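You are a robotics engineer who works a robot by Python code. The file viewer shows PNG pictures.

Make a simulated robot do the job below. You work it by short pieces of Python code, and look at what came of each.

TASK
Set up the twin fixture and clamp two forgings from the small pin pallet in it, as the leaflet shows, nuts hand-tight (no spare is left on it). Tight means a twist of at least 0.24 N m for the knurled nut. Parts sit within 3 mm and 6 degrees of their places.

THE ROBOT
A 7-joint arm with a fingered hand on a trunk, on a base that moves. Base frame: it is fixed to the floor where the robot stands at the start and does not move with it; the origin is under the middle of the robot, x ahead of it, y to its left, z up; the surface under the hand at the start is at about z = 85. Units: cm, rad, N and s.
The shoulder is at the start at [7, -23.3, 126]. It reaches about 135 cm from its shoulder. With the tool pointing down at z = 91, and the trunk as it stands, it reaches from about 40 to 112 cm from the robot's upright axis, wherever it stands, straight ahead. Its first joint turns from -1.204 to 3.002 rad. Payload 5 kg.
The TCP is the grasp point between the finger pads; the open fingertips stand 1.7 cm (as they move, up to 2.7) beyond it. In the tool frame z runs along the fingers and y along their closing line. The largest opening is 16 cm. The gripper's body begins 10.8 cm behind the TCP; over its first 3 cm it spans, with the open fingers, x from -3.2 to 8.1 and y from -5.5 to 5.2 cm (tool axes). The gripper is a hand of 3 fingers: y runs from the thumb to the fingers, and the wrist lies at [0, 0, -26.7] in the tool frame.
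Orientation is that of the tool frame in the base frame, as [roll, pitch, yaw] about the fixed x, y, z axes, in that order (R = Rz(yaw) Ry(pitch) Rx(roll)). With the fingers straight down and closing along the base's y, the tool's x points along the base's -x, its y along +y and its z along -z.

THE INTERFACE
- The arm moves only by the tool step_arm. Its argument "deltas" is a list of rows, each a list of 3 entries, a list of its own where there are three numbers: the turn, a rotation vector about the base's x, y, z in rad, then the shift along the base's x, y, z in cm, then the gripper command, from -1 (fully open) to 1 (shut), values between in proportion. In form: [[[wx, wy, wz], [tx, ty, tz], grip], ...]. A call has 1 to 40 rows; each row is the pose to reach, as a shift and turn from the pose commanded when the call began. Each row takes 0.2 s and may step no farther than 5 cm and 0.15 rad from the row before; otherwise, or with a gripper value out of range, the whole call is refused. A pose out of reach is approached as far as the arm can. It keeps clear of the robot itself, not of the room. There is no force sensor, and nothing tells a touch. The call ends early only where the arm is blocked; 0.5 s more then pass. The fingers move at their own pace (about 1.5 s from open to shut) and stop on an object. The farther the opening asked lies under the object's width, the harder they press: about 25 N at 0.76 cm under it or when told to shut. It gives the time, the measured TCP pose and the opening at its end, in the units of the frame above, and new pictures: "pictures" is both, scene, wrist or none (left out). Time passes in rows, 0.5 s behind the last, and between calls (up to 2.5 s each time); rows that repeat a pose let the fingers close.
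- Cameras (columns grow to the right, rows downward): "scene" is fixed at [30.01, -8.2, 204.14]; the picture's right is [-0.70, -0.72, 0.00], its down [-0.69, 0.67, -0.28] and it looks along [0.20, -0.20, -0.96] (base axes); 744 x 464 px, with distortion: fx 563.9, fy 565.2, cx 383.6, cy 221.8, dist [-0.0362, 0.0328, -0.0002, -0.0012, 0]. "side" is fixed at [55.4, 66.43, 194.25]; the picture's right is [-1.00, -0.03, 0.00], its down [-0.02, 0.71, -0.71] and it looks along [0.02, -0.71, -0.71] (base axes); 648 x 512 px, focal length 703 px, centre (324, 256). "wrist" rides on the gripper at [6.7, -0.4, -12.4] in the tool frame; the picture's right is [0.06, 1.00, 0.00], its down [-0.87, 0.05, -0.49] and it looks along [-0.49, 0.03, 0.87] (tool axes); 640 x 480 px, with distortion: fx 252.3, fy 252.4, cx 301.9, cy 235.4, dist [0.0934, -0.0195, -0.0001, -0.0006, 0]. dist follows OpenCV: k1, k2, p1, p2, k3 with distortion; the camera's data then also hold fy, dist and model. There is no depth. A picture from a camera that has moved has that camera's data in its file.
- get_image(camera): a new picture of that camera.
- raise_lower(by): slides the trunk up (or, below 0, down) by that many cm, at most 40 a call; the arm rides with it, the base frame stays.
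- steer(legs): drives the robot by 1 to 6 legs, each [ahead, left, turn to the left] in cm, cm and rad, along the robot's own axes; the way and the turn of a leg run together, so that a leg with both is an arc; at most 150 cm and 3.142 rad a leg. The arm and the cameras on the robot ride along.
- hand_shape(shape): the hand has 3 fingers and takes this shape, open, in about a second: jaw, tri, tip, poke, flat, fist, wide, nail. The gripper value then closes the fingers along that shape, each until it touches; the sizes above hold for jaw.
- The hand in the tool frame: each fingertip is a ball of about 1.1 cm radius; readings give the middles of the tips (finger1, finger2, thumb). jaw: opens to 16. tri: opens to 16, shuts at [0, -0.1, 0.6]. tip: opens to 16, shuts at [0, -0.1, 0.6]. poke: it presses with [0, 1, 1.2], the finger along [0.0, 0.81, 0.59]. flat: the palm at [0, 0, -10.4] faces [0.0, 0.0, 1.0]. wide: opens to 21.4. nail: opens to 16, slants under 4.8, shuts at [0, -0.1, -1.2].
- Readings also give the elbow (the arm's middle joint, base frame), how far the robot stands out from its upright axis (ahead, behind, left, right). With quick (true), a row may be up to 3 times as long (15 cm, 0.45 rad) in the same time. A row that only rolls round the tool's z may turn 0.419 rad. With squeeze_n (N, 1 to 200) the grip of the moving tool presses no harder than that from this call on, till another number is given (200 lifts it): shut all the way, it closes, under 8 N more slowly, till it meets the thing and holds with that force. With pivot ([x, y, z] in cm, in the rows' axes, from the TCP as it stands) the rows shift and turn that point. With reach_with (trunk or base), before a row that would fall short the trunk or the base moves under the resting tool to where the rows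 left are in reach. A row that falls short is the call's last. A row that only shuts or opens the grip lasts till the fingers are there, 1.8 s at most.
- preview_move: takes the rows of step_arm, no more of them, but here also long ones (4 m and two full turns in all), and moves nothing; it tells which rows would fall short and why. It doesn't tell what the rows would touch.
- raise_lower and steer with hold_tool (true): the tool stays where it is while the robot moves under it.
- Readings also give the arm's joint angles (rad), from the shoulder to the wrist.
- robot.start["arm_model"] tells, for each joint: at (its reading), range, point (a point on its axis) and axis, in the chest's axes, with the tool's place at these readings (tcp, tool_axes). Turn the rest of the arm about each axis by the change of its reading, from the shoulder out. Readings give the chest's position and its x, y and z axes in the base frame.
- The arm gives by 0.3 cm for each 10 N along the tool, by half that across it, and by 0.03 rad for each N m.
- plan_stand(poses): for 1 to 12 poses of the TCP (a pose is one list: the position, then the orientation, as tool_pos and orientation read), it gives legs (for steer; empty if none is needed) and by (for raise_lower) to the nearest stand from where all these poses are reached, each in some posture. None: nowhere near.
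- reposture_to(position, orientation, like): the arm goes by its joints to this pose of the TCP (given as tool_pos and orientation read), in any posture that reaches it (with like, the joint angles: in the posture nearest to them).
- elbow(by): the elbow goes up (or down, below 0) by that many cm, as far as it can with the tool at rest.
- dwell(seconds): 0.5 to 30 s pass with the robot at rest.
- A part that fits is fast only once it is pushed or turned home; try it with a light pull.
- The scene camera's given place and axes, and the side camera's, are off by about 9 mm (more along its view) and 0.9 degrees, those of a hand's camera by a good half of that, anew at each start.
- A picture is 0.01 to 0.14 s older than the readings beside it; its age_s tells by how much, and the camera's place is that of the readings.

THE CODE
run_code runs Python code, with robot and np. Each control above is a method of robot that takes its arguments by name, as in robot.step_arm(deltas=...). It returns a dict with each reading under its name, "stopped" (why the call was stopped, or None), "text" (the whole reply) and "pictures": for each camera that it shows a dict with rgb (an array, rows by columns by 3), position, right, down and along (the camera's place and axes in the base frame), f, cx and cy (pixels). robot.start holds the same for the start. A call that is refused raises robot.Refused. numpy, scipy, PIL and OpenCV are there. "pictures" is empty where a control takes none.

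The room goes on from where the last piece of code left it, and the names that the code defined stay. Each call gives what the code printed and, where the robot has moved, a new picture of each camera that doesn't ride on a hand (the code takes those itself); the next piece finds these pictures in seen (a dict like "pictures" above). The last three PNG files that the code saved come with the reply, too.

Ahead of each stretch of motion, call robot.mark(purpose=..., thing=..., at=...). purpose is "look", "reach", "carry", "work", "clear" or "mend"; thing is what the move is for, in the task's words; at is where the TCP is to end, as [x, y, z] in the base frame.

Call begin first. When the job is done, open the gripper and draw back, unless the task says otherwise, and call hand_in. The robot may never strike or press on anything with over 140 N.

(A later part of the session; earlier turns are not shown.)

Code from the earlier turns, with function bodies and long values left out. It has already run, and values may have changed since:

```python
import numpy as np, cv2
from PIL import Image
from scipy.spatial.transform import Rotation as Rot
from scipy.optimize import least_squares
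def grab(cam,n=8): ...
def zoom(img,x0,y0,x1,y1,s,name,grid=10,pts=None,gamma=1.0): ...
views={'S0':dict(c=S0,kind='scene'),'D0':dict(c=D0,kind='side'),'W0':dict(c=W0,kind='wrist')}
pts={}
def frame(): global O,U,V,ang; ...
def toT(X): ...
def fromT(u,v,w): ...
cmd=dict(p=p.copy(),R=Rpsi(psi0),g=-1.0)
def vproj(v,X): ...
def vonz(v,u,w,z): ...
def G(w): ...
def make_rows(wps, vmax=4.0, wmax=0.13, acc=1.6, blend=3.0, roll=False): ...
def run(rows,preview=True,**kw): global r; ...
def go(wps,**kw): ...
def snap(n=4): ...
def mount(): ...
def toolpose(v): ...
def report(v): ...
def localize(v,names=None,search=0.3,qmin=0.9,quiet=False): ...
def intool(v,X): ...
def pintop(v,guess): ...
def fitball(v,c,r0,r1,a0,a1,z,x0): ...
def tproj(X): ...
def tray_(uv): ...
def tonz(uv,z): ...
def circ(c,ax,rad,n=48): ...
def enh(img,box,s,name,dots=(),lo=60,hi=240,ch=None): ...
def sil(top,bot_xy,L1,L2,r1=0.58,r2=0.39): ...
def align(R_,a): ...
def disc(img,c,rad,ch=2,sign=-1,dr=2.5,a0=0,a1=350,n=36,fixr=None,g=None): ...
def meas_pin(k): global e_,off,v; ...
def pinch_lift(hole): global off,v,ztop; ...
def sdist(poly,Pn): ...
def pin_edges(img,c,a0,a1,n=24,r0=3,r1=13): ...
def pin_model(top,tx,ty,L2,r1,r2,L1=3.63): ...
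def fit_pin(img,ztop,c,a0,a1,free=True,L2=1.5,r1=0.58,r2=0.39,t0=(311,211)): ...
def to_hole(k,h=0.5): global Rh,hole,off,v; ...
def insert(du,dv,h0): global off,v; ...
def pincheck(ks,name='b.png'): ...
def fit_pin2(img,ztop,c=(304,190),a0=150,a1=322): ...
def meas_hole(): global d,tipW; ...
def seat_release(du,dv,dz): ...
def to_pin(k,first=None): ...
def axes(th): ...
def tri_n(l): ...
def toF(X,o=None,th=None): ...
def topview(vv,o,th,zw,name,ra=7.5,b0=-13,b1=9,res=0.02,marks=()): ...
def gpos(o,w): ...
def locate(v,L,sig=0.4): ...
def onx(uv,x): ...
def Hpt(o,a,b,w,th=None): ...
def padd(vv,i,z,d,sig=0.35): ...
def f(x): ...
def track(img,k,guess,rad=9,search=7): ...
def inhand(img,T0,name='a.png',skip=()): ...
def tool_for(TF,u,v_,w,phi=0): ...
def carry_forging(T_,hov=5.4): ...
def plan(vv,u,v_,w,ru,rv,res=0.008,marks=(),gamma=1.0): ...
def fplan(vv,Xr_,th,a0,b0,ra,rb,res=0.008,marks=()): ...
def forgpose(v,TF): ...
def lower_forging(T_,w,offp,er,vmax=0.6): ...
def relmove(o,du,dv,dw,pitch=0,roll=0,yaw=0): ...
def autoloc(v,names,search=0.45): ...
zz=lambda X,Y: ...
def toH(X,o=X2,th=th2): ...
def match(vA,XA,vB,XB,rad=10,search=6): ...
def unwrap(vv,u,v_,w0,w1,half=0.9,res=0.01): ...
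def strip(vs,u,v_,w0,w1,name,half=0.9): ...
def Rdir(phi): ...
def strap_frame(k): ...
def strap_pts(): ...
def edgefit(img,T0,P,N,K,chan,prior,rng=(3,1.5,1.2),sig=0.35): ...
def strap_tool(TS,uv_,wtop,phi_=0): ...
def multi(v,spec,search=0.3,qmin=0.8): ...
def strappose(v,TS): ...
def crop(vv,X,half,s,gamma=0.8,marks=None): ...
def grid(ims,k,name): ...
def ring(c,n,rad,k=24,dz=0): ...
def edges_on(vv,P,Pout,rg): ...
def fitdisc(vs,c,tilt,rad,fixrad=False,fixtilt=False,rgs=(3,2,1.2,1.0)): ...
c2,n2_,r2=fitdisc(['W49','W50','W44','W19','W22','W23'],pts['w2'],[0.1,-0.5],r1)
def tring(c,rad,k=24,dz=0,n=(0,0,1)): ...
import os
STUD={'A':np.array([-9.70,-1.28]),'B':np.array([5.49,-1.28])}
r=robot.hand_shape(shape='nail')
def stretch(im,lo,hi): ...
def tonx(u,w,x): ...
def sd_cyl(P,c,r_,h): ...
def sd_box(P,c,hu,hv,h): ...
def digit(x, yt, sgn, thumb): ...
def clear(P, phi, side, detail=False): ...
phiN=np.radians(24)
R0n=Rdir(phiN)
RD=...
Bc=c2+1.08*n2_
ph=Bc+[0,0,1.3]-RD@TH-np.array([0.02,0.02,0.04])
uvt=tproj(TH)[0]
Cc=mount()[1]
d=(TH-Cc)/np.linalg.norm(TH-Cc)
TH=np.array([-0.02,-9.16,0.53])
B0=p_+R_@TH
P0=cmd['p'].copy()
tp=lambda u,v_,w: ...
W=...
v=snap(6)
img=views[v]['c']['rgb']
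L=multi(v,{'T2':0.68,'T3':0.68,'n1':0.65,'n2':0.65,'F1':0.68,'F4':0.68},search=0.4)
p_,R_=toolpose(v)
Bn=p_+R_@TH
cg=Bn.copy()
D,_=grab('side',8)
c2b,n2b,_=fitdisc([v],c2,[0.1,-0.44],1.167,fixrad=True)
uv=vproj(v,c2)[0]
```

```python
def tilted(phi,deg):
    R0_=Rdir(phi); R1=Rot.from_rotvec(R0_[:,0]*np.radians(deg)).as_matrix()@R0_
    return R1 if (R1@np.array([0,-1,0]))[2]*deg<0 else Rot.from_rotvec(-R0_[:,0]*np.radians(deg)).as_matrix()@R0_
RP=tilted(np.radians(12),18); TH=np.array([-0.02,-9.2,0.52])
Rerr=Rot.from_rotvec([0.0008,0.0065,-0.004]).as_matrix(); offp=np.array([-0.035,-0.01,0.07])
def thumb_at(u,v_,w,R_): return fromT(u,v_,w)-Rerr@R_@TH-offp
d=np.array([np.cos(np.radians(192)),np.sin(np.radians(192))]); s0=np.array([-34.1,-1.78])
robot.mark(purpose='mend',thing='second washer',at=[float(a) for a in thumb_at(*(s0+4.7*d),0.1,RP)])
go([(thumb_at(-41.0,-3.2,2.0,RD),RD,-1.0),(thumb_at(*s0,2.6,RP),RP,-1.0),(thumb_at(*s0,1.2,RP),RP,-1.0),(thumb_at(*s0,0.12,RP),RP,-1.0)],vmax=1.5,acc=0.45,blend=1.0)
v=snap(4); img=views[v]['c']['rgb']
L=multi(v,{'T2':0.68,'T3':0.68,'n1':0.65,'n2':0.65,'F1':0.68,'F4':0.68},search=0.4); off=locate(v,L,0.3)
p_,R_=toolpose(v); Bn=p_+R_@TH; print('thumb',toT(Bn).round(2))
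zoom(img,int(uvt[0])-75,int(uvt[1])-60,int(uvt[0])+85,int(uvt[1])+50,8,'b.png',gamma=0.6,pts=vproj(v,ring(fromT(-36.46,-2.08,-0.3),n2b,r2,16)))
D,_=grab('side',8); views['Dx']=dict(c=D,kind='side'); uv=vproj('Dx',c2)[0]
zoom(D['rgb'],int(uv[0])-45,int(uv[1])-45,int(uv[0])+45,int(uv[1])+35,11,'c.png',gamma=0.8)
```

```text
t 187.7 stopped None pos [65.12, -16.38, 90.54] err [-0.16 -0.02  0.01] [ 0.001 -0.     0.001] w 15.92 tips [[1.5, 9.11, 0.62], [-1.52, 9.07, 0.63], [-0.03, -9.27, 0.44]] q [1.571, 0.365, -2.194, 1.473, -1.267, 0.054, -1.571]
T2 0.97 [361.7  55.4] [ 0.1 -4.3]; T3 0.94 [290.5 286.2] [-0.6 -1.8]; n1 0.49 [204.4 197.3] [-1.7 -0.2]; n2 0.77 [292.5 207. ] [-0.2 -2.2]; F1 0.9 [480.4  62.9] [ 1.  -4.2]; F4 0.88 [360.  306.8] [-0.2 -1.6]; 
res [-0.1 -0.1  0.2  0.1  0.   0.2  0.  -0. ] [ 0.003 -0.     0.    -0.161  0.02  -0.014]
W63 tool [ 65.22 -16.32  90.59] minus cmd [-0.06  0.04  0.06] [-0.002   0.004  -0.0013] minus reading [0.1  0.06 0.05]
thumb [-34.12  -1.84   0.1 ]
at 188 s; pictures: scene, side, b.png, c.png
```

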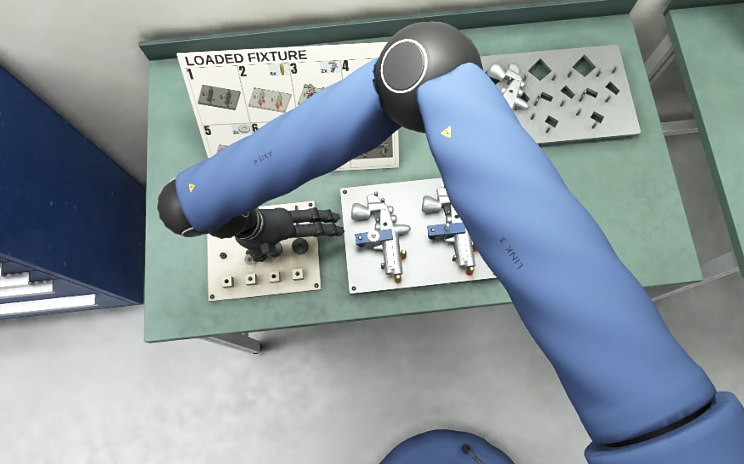

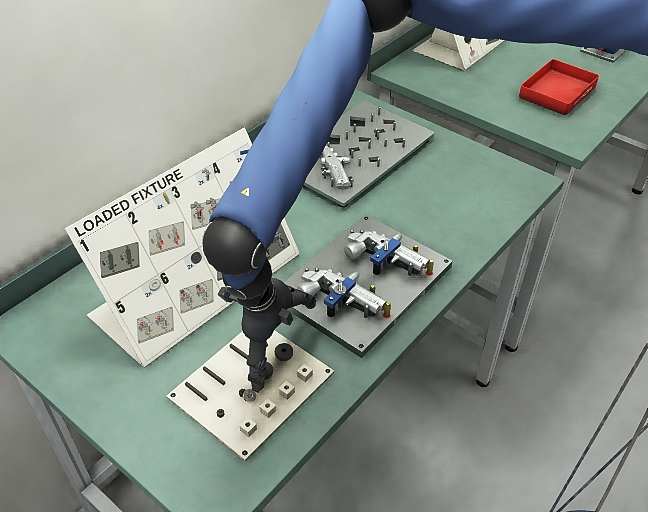

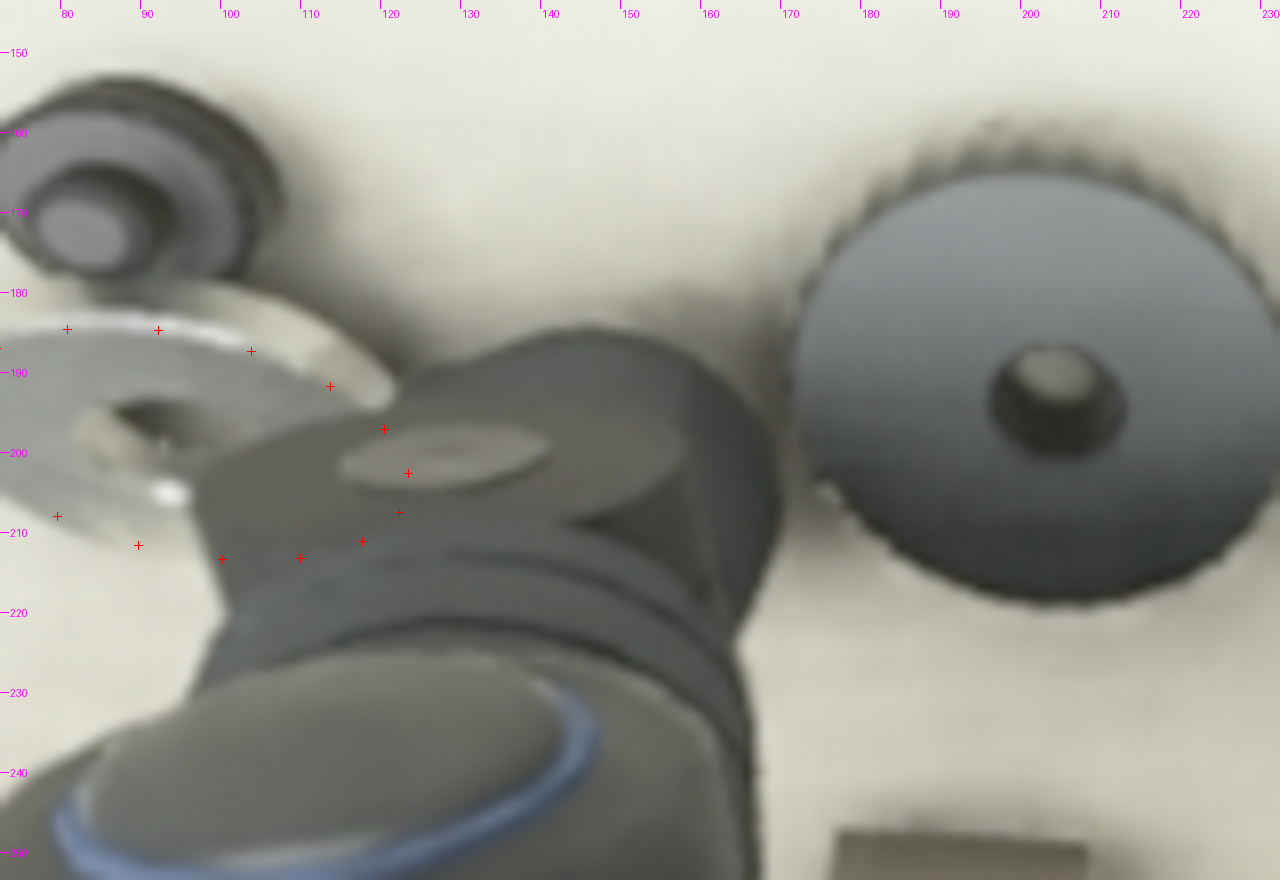

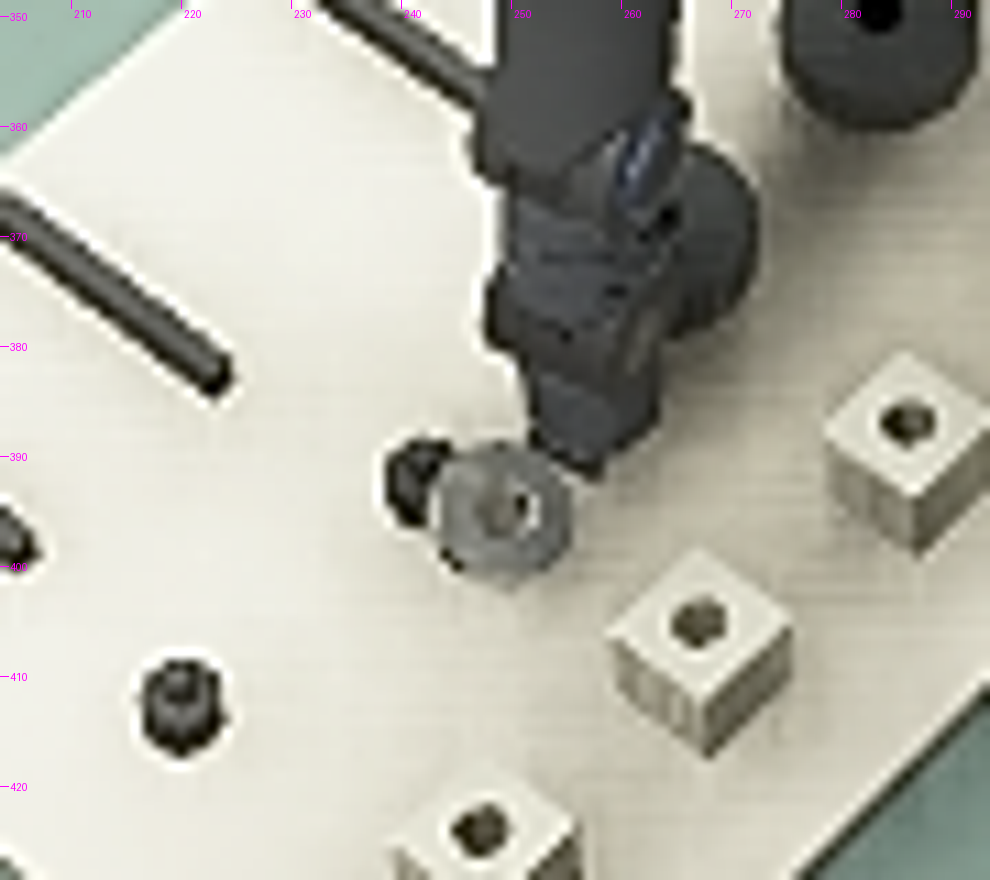

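```python
P0=cmd['p'].copy(); d3=d[0]*U+d[1]*V
robot.mark(purpose='work',thing='second washer',at=[float(a) for a in P0+4.7*d3])
run([(P0+s*d3,RP,-1.0) for s in (0.15,0.4,0.75,1.15,1.6,2.05,2.4,2.6)])
v=snap(4); img=views[v]['c']['rgb']
L=multi(v,{'T2':0.68,'T3':0.68,'n1':0.65,'n2':0.65,'F1':0.68,'F4':0.68},search=0.45); off=locate(v,L,0.3)
p_,R_=toolpose(v); Bn=p_+R_@TH; print('thumb',toT(Bn).round(2))
cg=Bn+2.33*d3; cg[2]=O[2]-0.73; Zu=np.array([0,0,1.])
zoom(img,20,140,200,260,7,'b.png',gamma=0.7,pts=vproj(v,ring(cg,Zu,r2,16)))
D,_=grab('side',8); views['Dx']=dict(c=D,kind='side'); uv=vproj('Dx',c2)[0]
zoom(D['rgb'],int(uv[0])-45,int(uv[1])-35,int(uv[0])+45,int(uv[1])+45,11,'c.png',gamma=0.8,pts=vproj('Dx',ring(cg,Zu,r2,12)))
```

```text
t 189.6 stopped None pos [66.41, -14.08, 90.5] err [-0.03 -0.04 -0.03] [ 0.001 -0.     0.001] w 15.92 tips [[1.5, 9.11, 0.62], [-1.52, 9.07, 0.63], [-0.03, -9.27, 0.44]] q [1.562, 0.325, -2.183, 1.426, -1.278, 0.072, -1.574]
T2 0.96 [397.4  59.6] [ 1.1 -2.4]; T3 0.96 [316.1 282.5] [-0.1 -0.8]; n1 0.43 [249.4 196.1] [0.5 1.1]; n2 0.92 [325.5 204.4] [-0.4 -1.7]; F1 0.9 [510.4  65.7] [ 1.8 -2.4]; F4 0.89 [381.4 303.2] [ 0.3 -0.6]; 
res [-0.2 -0.3  0.  -0.   0.4  0.3 -0.1  0.1 -0.1 -0. ] [ 0.001  0.001  0.002 -0.114  0.    -0.027]
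W64 tool [ 66.38 -14.05  90.56] minus cmd [-0.06 -0.01  0.03] [-0.0005  0.0023 -0.001 ] minus reading [-0.03  0.03  0.06]
thumb [-36.62  -2.35   0.09]
at 190 s; pictures: scene, side, b.png, c.png
```

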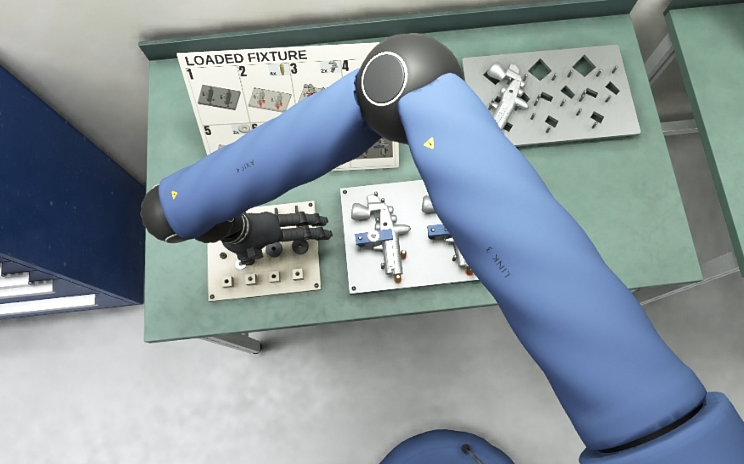

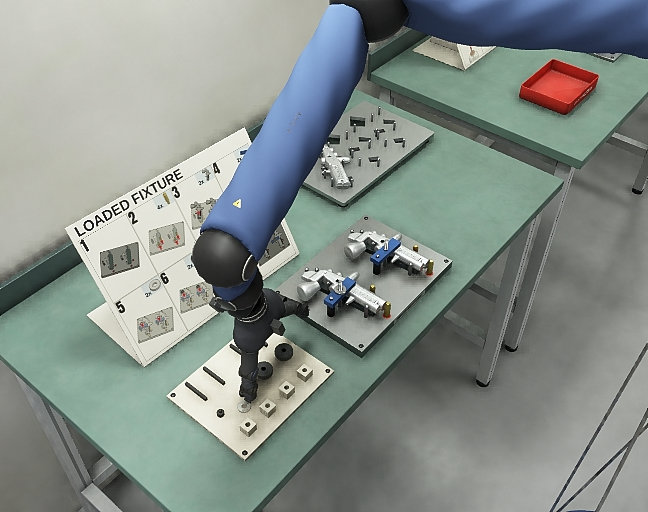

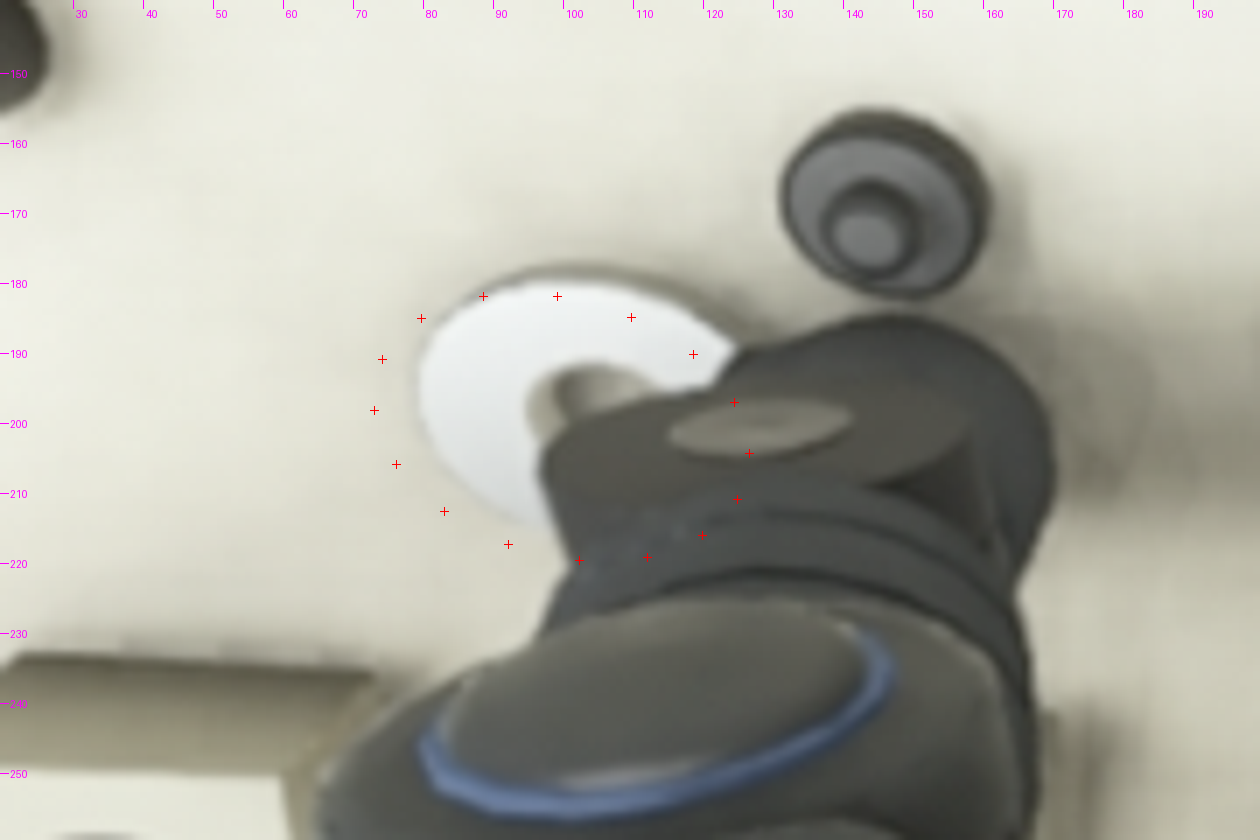

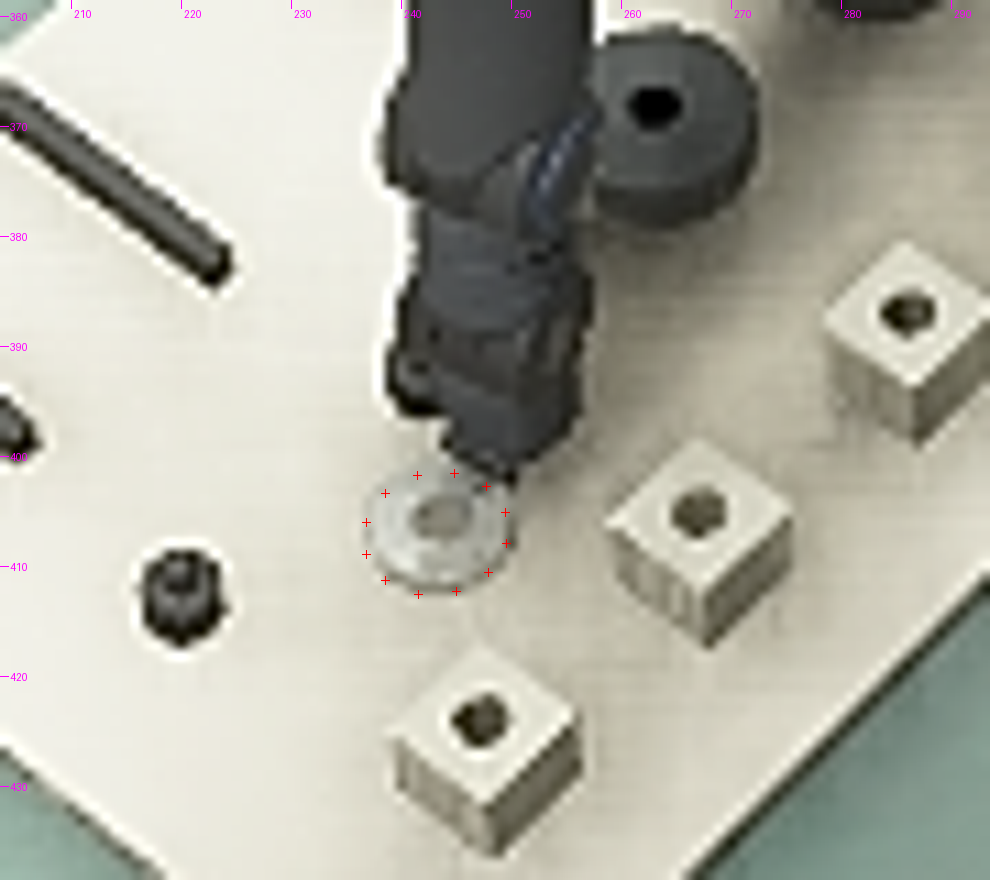

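```python
cw,_,_=fitdisc([v],fromT(-38.63,-2.7,-0.73),[0,0],1.167,fixrad=True,fixtilt=True,rgs=(2,1.2,1))
P0=cmd['p'].copy()
rows=[(P0+s*d3,RP,-1.0) for s in (0.2,0.55,1.0,1.5,1.95,2.3,2.5)]
run(rows)
Pw=np.array([-41.08,-3.2])
RN=Rot.from_rotvec([-0.0005,-0.004,0.0]).as_matrix()@Rdir(phiN)
ph=fromT(*Pw,0.9)+0.75*Rdir(phiN)[:,0]+0.08*Rdir(phiN)[:,1]-np.array([0,0.02,0.05])
robot.mark(purpose='reach',thing='second washer',at=[float(ph[0]),float(ph[1]),float(O[2]-1.1)])
p_=cmd['p'].copy()
go([(p_+[0,0,2.2]-0.3*d3,RP,-1.0),(ph+[0,0,3.6],RN,G(2.4)),(ph+[0,0,1.2],RN,G(2.4)),(ph,RN,G(2.4))],vmax=1.3,acc=0.5,blend=0.9)
v=snap(6); img=views[v]['c']['rgb']
L=multi(v,{'T1':0.68,'T2':0.68,'T3':0.68,'T4':0.68,'n1':0.65,'n2':0.65},search=0.4); off=locate(v,L,0.3)
cg=fromT(*Pw,-0.73)
Image.fromarray(img).resize((1280,960),Image.BICUBIC).save('a.png')
zoom(img,230,160,400,300,7,'b.png',gamma=0.6,pts=vproj(v,ring(cg,Zu,r2,16)))
```

```text
disc [-38.626  -2.691  -0.733  -0.     -0.      1.167] tilt deg 0.0 sd [0.048 0.059 0.146 0.001 0.001 0.001]
t 191.4 stopped None pos [67.57, -11.94, 90.55] err [ 0.01 -0.14  0.02] [ 0.001 -0.     0.001] w 15.92 tips [[1.5, 9.11, 0.62], [-1.52, 9.07, 0.63], [-0.03, -9.27, 0.44]] q [1.555, 0.284, -2.175, 1.379, -1.286, 0.089, -1.58]
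t 195.2 stopped None pos [73.04, -2.72, 87.99] err [ 0.03 -0.09  0.02] [ 0.003  0.002 -0.003] w 2.26 tips [[1.5, 2.03, -1.23], [-1.54, 2.16, -1.21], [-0.02, -2.3, -1.4]] q [1.513, 0.309, -2.114, 1.354, -1.007, 0.054, -1.808]
T3 0.54 [439.6 351.9] [-7.1  1.4]; T4 0.64 [215.7 252.9] [ 0.6 -4. ]; n1 0.95 [463.6 252.9] [ 8.2 -5.7]; n2 0.96 [508.8 293.5] [-12.8   2.7]; 
res [] [0. 0. 0. 0. 0. 0.]
W65 tool [73.07 -2.83 88.01] minus cmd [ 0.05 -0.2   0.03] [ 0.0035  0.0048 -0.0035] minus reading [ 0.03 -0.11  0.02]
at 195 s; pictures: scene, side, a.png, b.png
```

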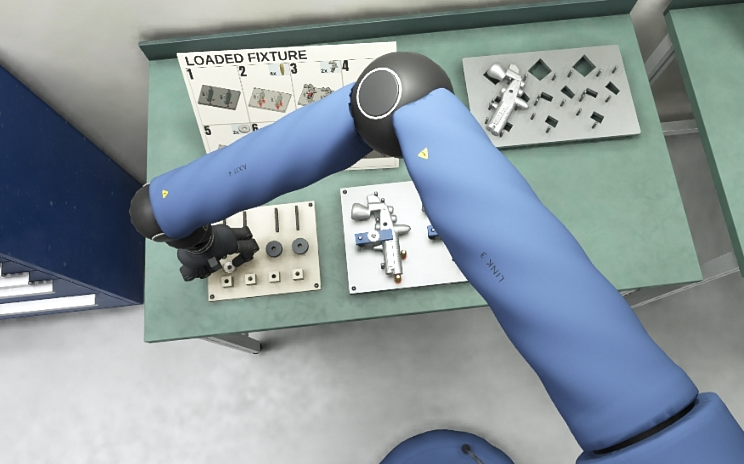

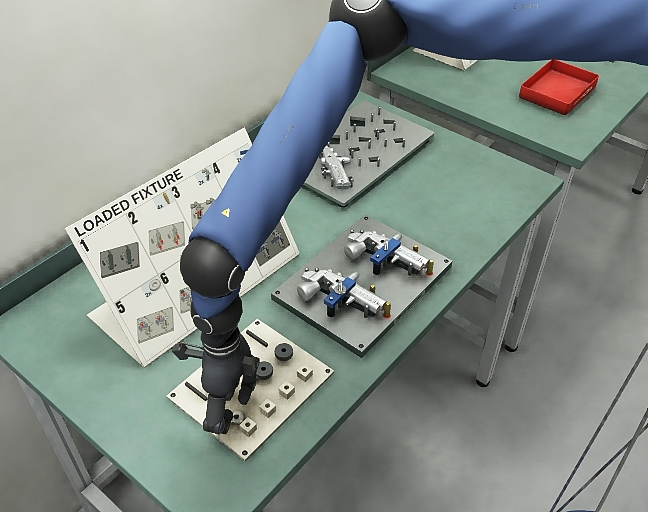

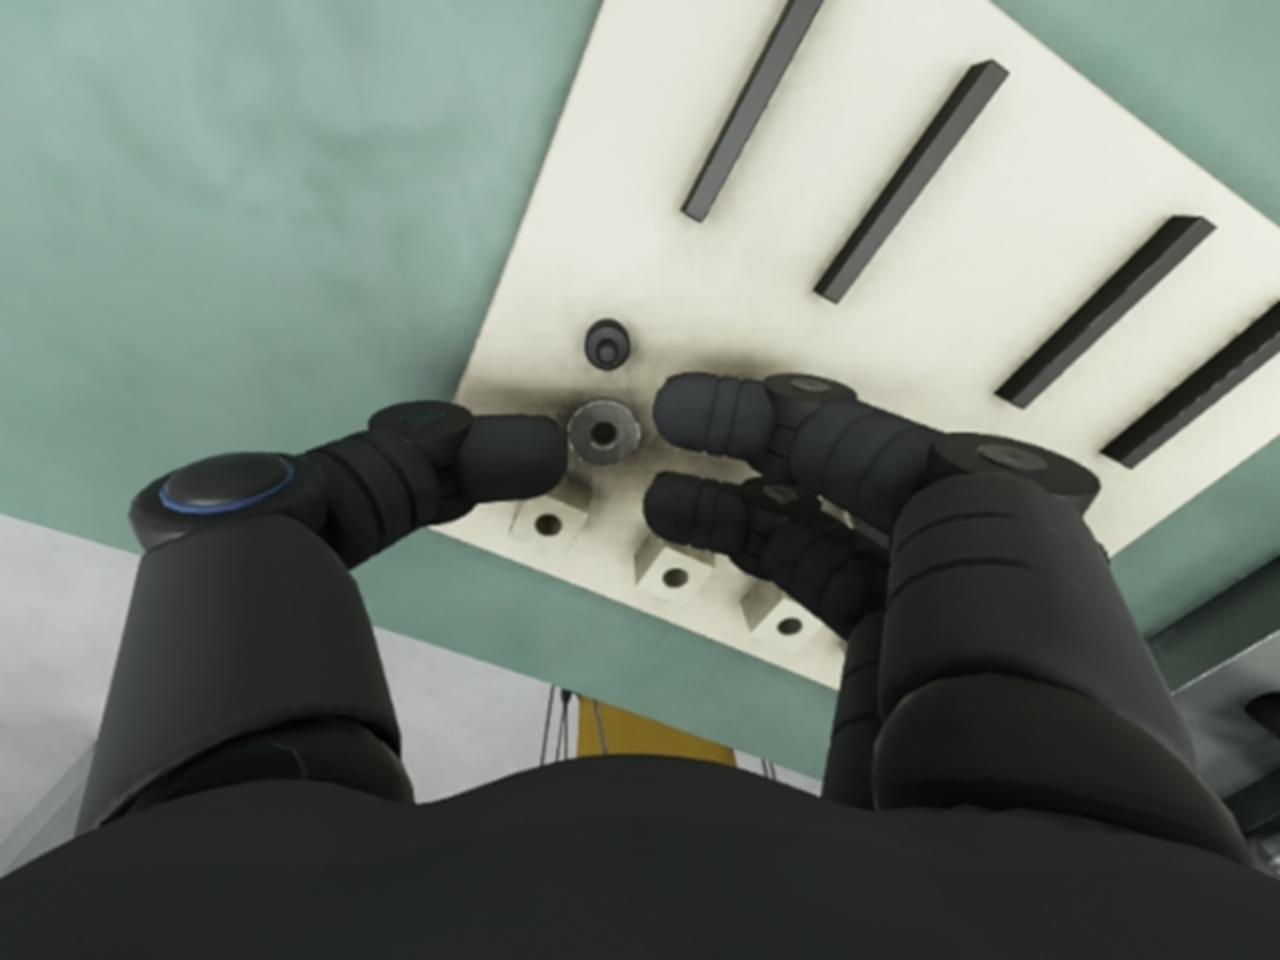

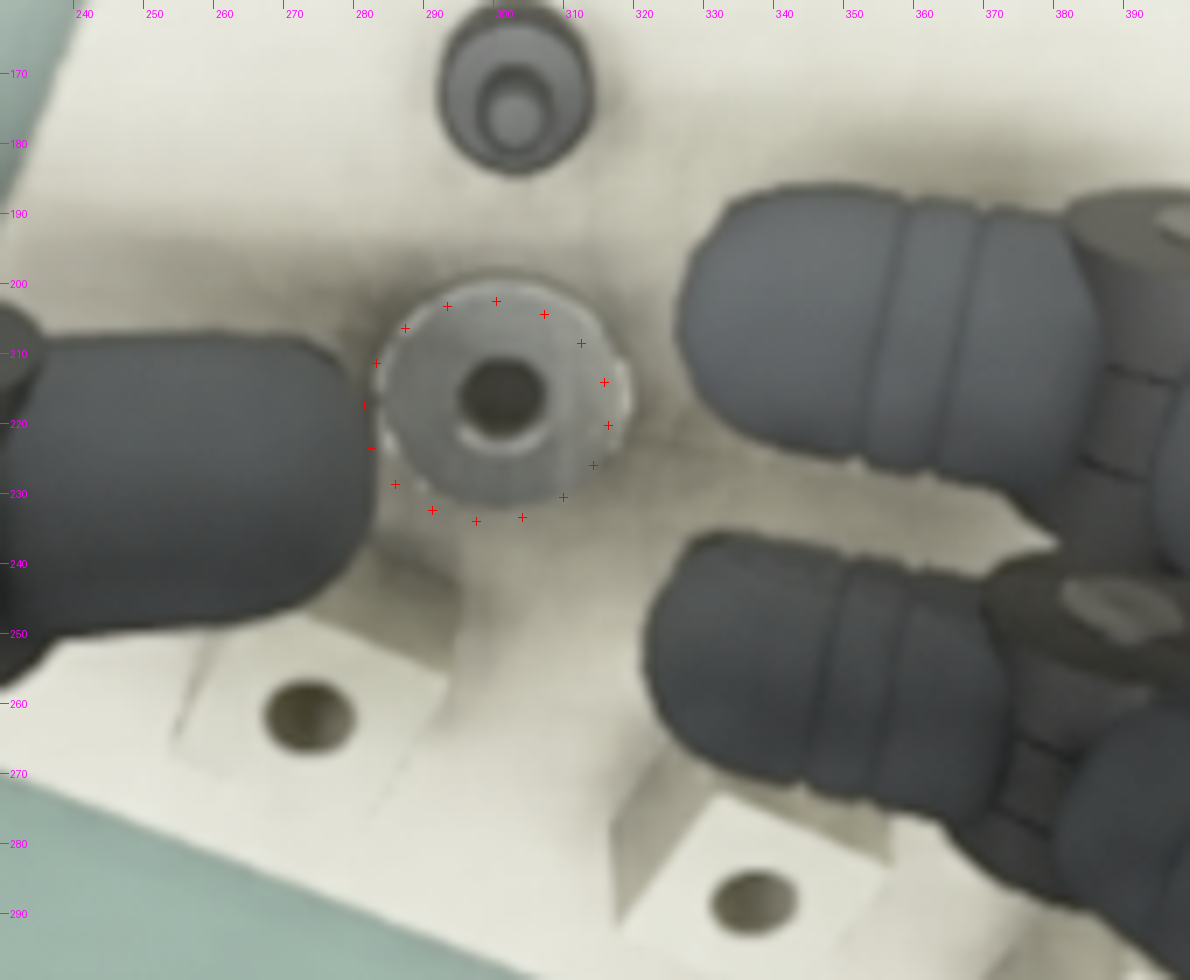

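```python
for i in range(4): pts['h%d'%(i+1)]=np.r_[pts['p%d'%(i+1)][:2],O[2]+0.6]
pts['peg1']=fromT(-42.37,-0.48,0.0)
L=multi(v,{'h1':0.8,'h2':0.8,'h3':0.8},search=0.4); L.append((pts['peg1'],np.array([302.9,176.4])))
off=locate(v,L,0.3)
def fitflat(vv,c,rad=1.167):
    x=toT(c)[:2]; w=toT(c)[2]
    for rg in (3,2,1.2,1):
        E=edges_on(vv,ring(fromT(*x,w),Zu,rad,36),ring(fromT(*x,w),Zu,rad+0.1,36),rg)
        so=least_squares(lambda y:((vproj(vv,ring(fromT(*y,w),Zu,rad,36))-E[0])*E[1]).sum(1)[E[2]]/0.3,x,loss='cauchy'); x=so.x
    return fromT(*x,w)
cw=fitflat(v,vonz(v,301.3,217,O[2]-0.73)); print(toT(cw).round(2),'in tool',intool(v,cw).round(2))
print(clear(toT(cw)[:2],phiN,-1,True))
for x in (0.4,0.5,0.6): print(x,tonx(277,210,x).round(2), tonx(328,237,x-1.5-0.05).round(2), tonx(333,189,x+1.5-0.05).round(2))
print('thumb knuckle',tonx(211,208,1.28).round(2),'f1 knuckle',tonx(405,192,2.6).round(2),'f2 knuckle',tonx(389.5,246.5,-0.4).round(2))
zoom(img,260,180,350,260,12,'b.png',gamma=0.6,pts=vproj(v,ring(cw,Zu,r2,16)))
```

```text
h1 0.96 [273.7 261.9] [ 1.2 -2.5]; h2 0.99 [337.2 288.5] [ 1.4 -2.1]; h3 0.99 [394.3 312.8] [ 1.8 -1.7]; 
res [ 0.7  0.5  0.1  0.2 -0.4 -0.  -0.3 -0.6] [ 0.002  0.002  0.001 -0.034  0.097  0.091]
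W65 tool [73.01 -2.7  88.11] minus cmd [ 0.   -0.06  0.14] [ 0.006   0.0062 -0.0034] minus reading [-0.03  0.02  0.12]
[-41.11  -3.13  -0.73] in tool [-0.69 -0.15  1.72]
[(np.float64(0.46), ('f', 'st2')), (np.float64(0.59), ('idle', 'st2')), (np.float64(0.68), ('idle', 'st1')), (np.float64(1.01), ('th', 'st1')), (np.float64(1.07), ('th', 'h0'))]
0.4 [ 0.4  -1.62  0.04] [-1.15  1.56 -0.1 ] [1.85 1.51 0.13]
0.5 [ 0.5  -1.61 -0.18] [-1.05  1.53 -0.27] [ 1.95  1.46 -0.16]
0.6 [ 0.6  -1.59 -0.41] [-0.95  1.5  -0.45] [ 2.05  1.42 -0.46]
thumb knuckle [ 1.28 -4.63 -2.18] f1 knuckle [ 2.6   4.63 -1.94] f2 knuckle [-0.4   4.58 -2.07]
at 195 s; pictures: b.png
```

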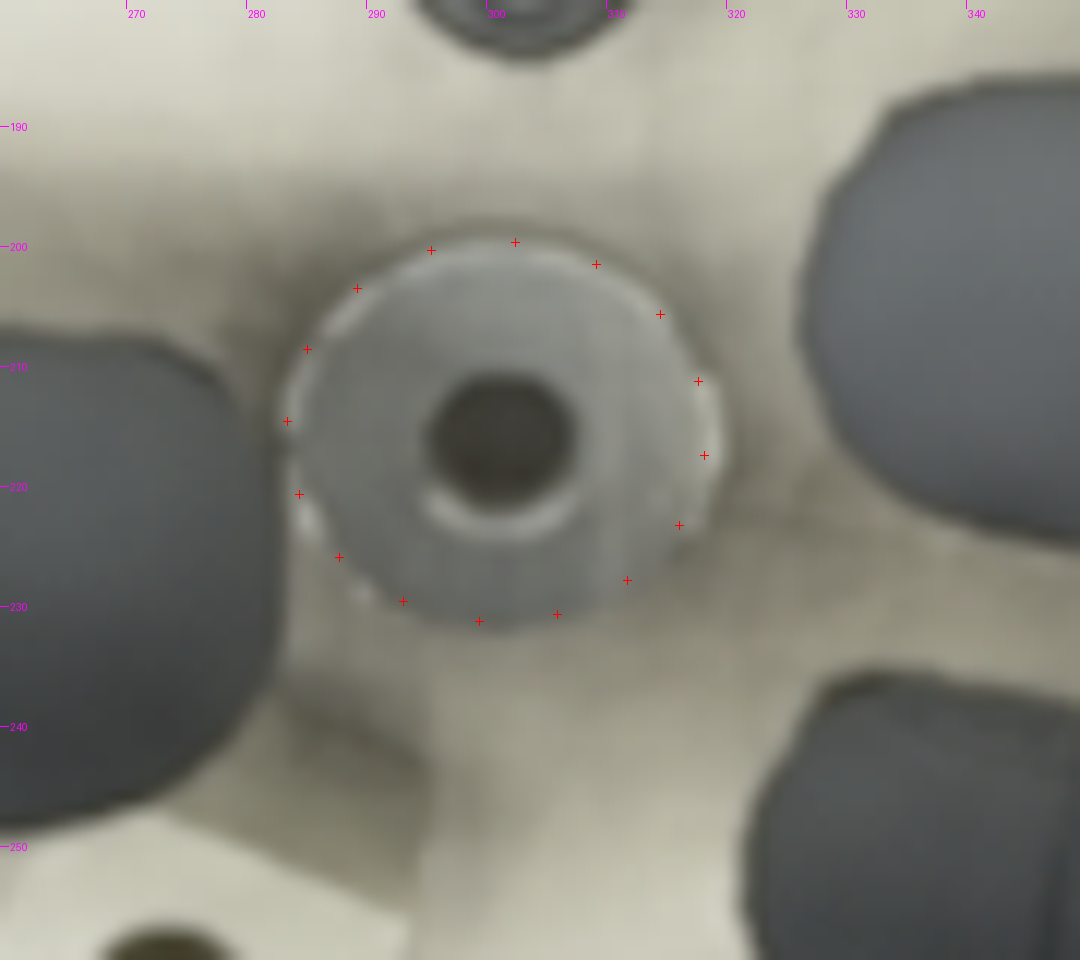

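```python
R_=cmd['R']; pg=cmd['p']+R_@np.array([0.07,-0.08,0])-[0,0,2.27]
robot.mark(purpose='reach',thing='second washer',at=[float(a) for a in pg])
rows=make_rows([(pg,R_,G(2.4))],vmax=0.6,acc=0.25,blend=0.5)
rows+=[(pg,R_,G(2.4)),(pg,R_,1.0),(pg,R_,1.0)]
run(rows,squeeze_n=5)
v=snap(6); img=views[v]['c']['rgb']
L=multi(v,{'h1':0.8,'h2':0.8,'h3':0.8},search=0.4); off=locate(v,L,0.3)
print(intool(v,cw).round(2))
zoom(img,255,175,365,275,11,'b.png',gamma=0.6,pts=vproj(v,ring(cw,Zu,r2,16)))
D,_=grab('side',8); views['Dx']=dict(c=D,kind='side'); uv=vproj('Dx',cw)[0]
zoom(D['rgb'],int(uv[0])-40,int(uv[1])-40,int(uv[0])+40,int(uv[1])+30,12,'c.png',gamma=0.7)
```

```text
t 198.1 stopped None pos [73.25, -2.7, 85.7] err [ 0.15 -0.13 -0.01] [ 0.003  0.003 -0.004] w 1.31 tips [[1.43, 1.22, -1.17], [-1.5, 1.91, -1.19], [0.0, -1.89, -1.34]] q [1.484, 0.297, -2.121, 1.318, -0.99, 0.049, -1.822]
h1 0.97 [271.8 285.9] [-0.4  0.3]; h2 0.99 [343.1 314.1] [0.1 0.6]; h3 0.77 [405.9 340.2] [-0.2  0.9]; 
res [ 0.1  0.1 -0.1 -0.1] [-0.     0.     0.    -0.021 -0.007 -0.049]
W66 tool [73.09 -2.63 85.83] minus cmd [-0.01 -0.06  0.12] [ 0.004   0.0044 -0.0044] minus reading [-0.16  0.07  0.13]
[-0.76 -0.08 -0.57]
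at 198 s; pictures: scene, side, b.png, c.png
```

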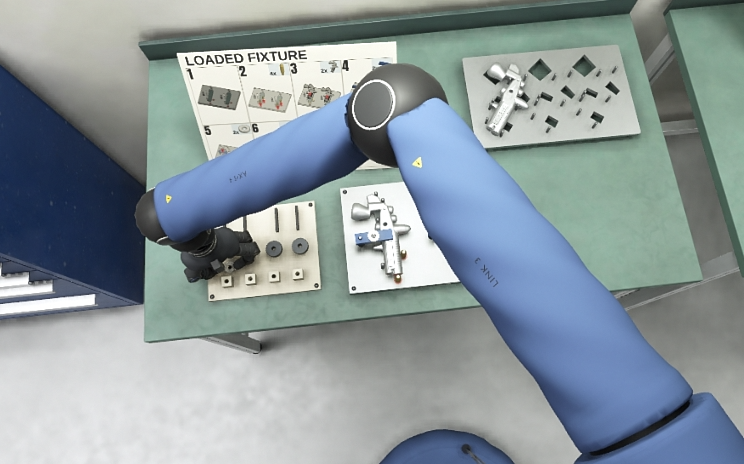

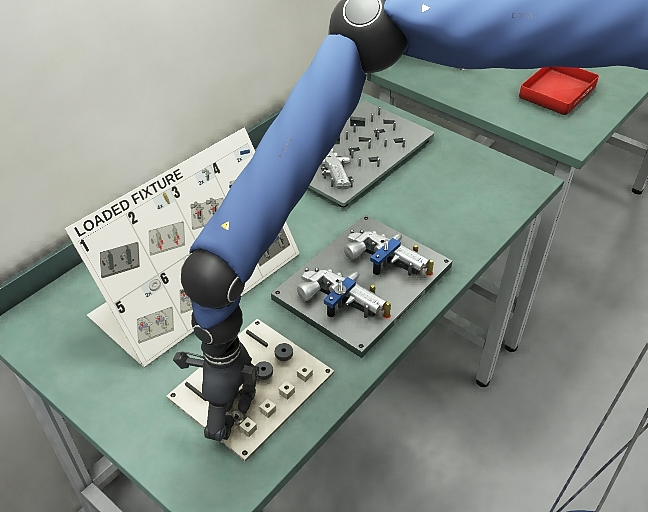

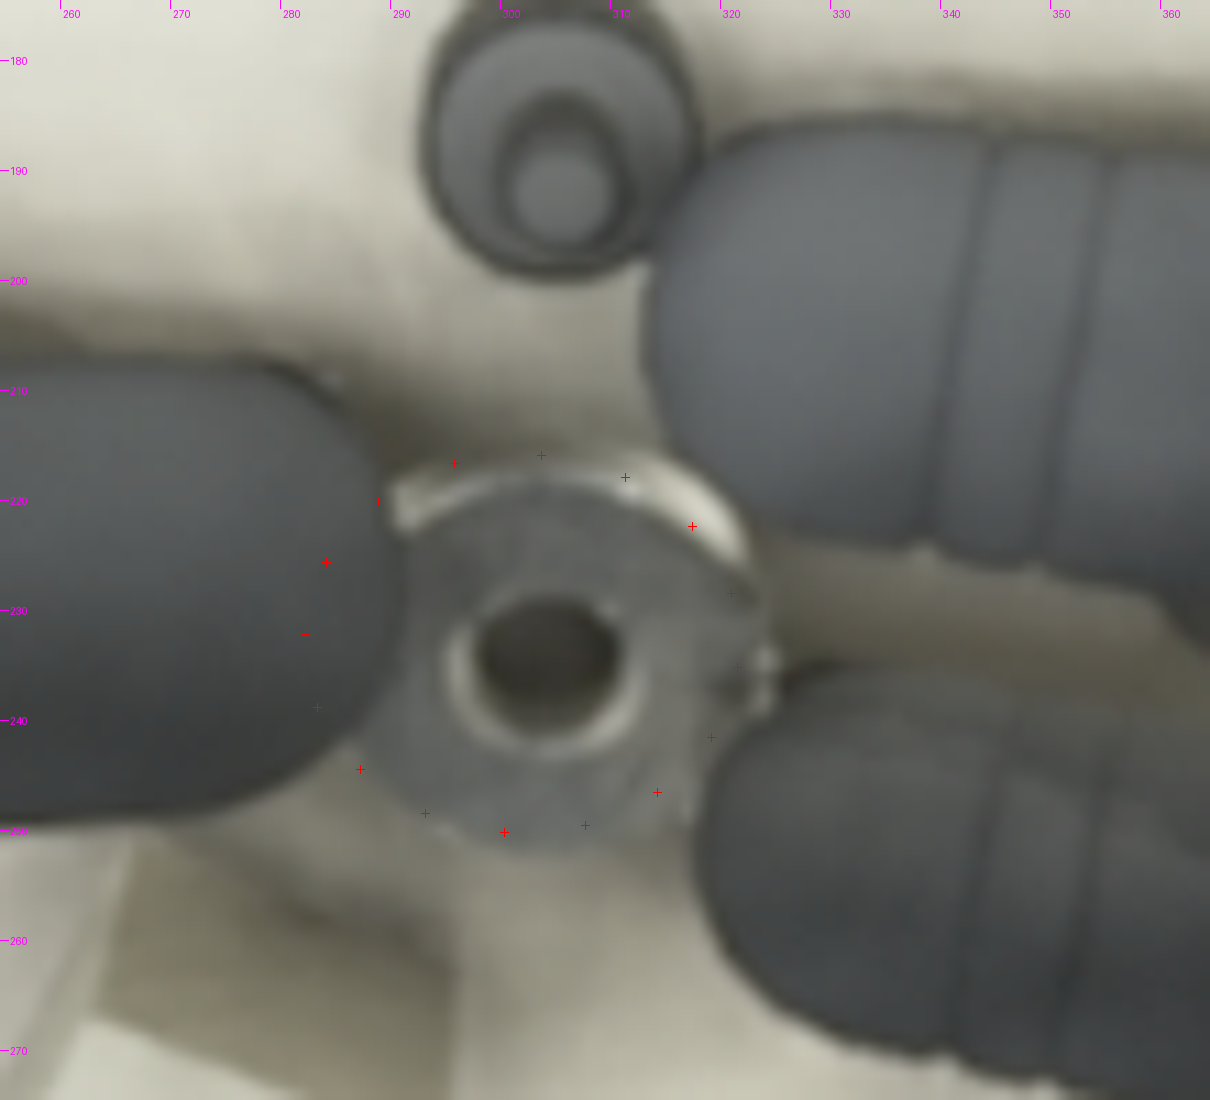

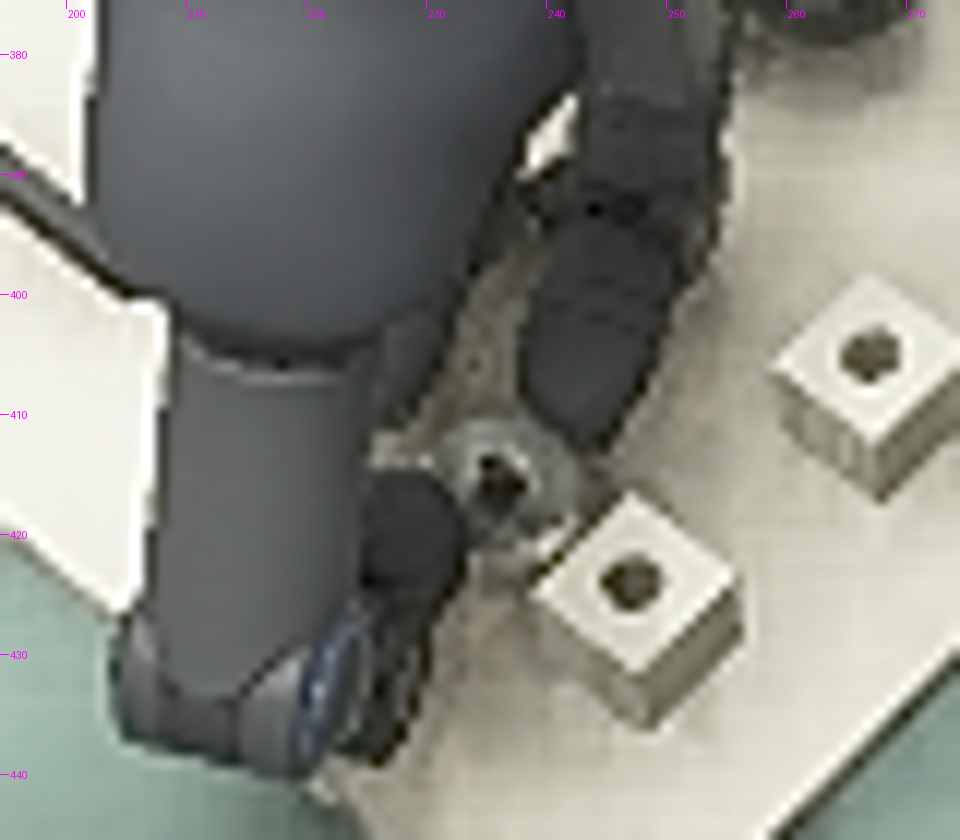

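```python
imgN0=img.copy(); p_=cmd['p'].copy()
robot.mark(purpose='carry',thing='second washer',at=[float(a) for a in fromT(*STUD['B'],5.2)])
run([(p_+[0,0,h],cmd['R'],1.0) for h in (0.5,1.3,2.1,2.6)])
v=snap(6); img=views[v]['c']['rgb']
zoom(imgN0,270,195,340,270,9,'a.png',gamma=0.6); zoom(img,270,195,340,270,9,'b.png',gamma=0.6)
Image.fromarray(np.hstack([np.array(Image.open('a.png')),np.array(Image.open('b.png'))])).save('a.png'); os.remove('b.png')
D,_=grab('side',8); views['Dx']=dict(c=D,kind='side'); uv=vproj('Dx',cw+[0,0,2])[0]
zoom(D['rgb'],int(uv[0])-40,int(uv[1])-40,int(uv[0])+40,int(uv[1])+30,12,'c.png',gamma=0.7)
```

```text
t 199.4 stopped None pos [73.14, -2.57, 88.24] err [ 0.04  0.   -0.07] [ 0.003  0.001 -0.002] w 1.19 tips [[1.58, 1.08, -1.16], [-1.58, 1.87, -1.19], [0.0, -1.89, -1.34]] q [1.513, 0.311, -2.108, 1.354, -1.012, 0.054, -1.81]
at 199 s; pictures: scene, side, a.png, c.png
```

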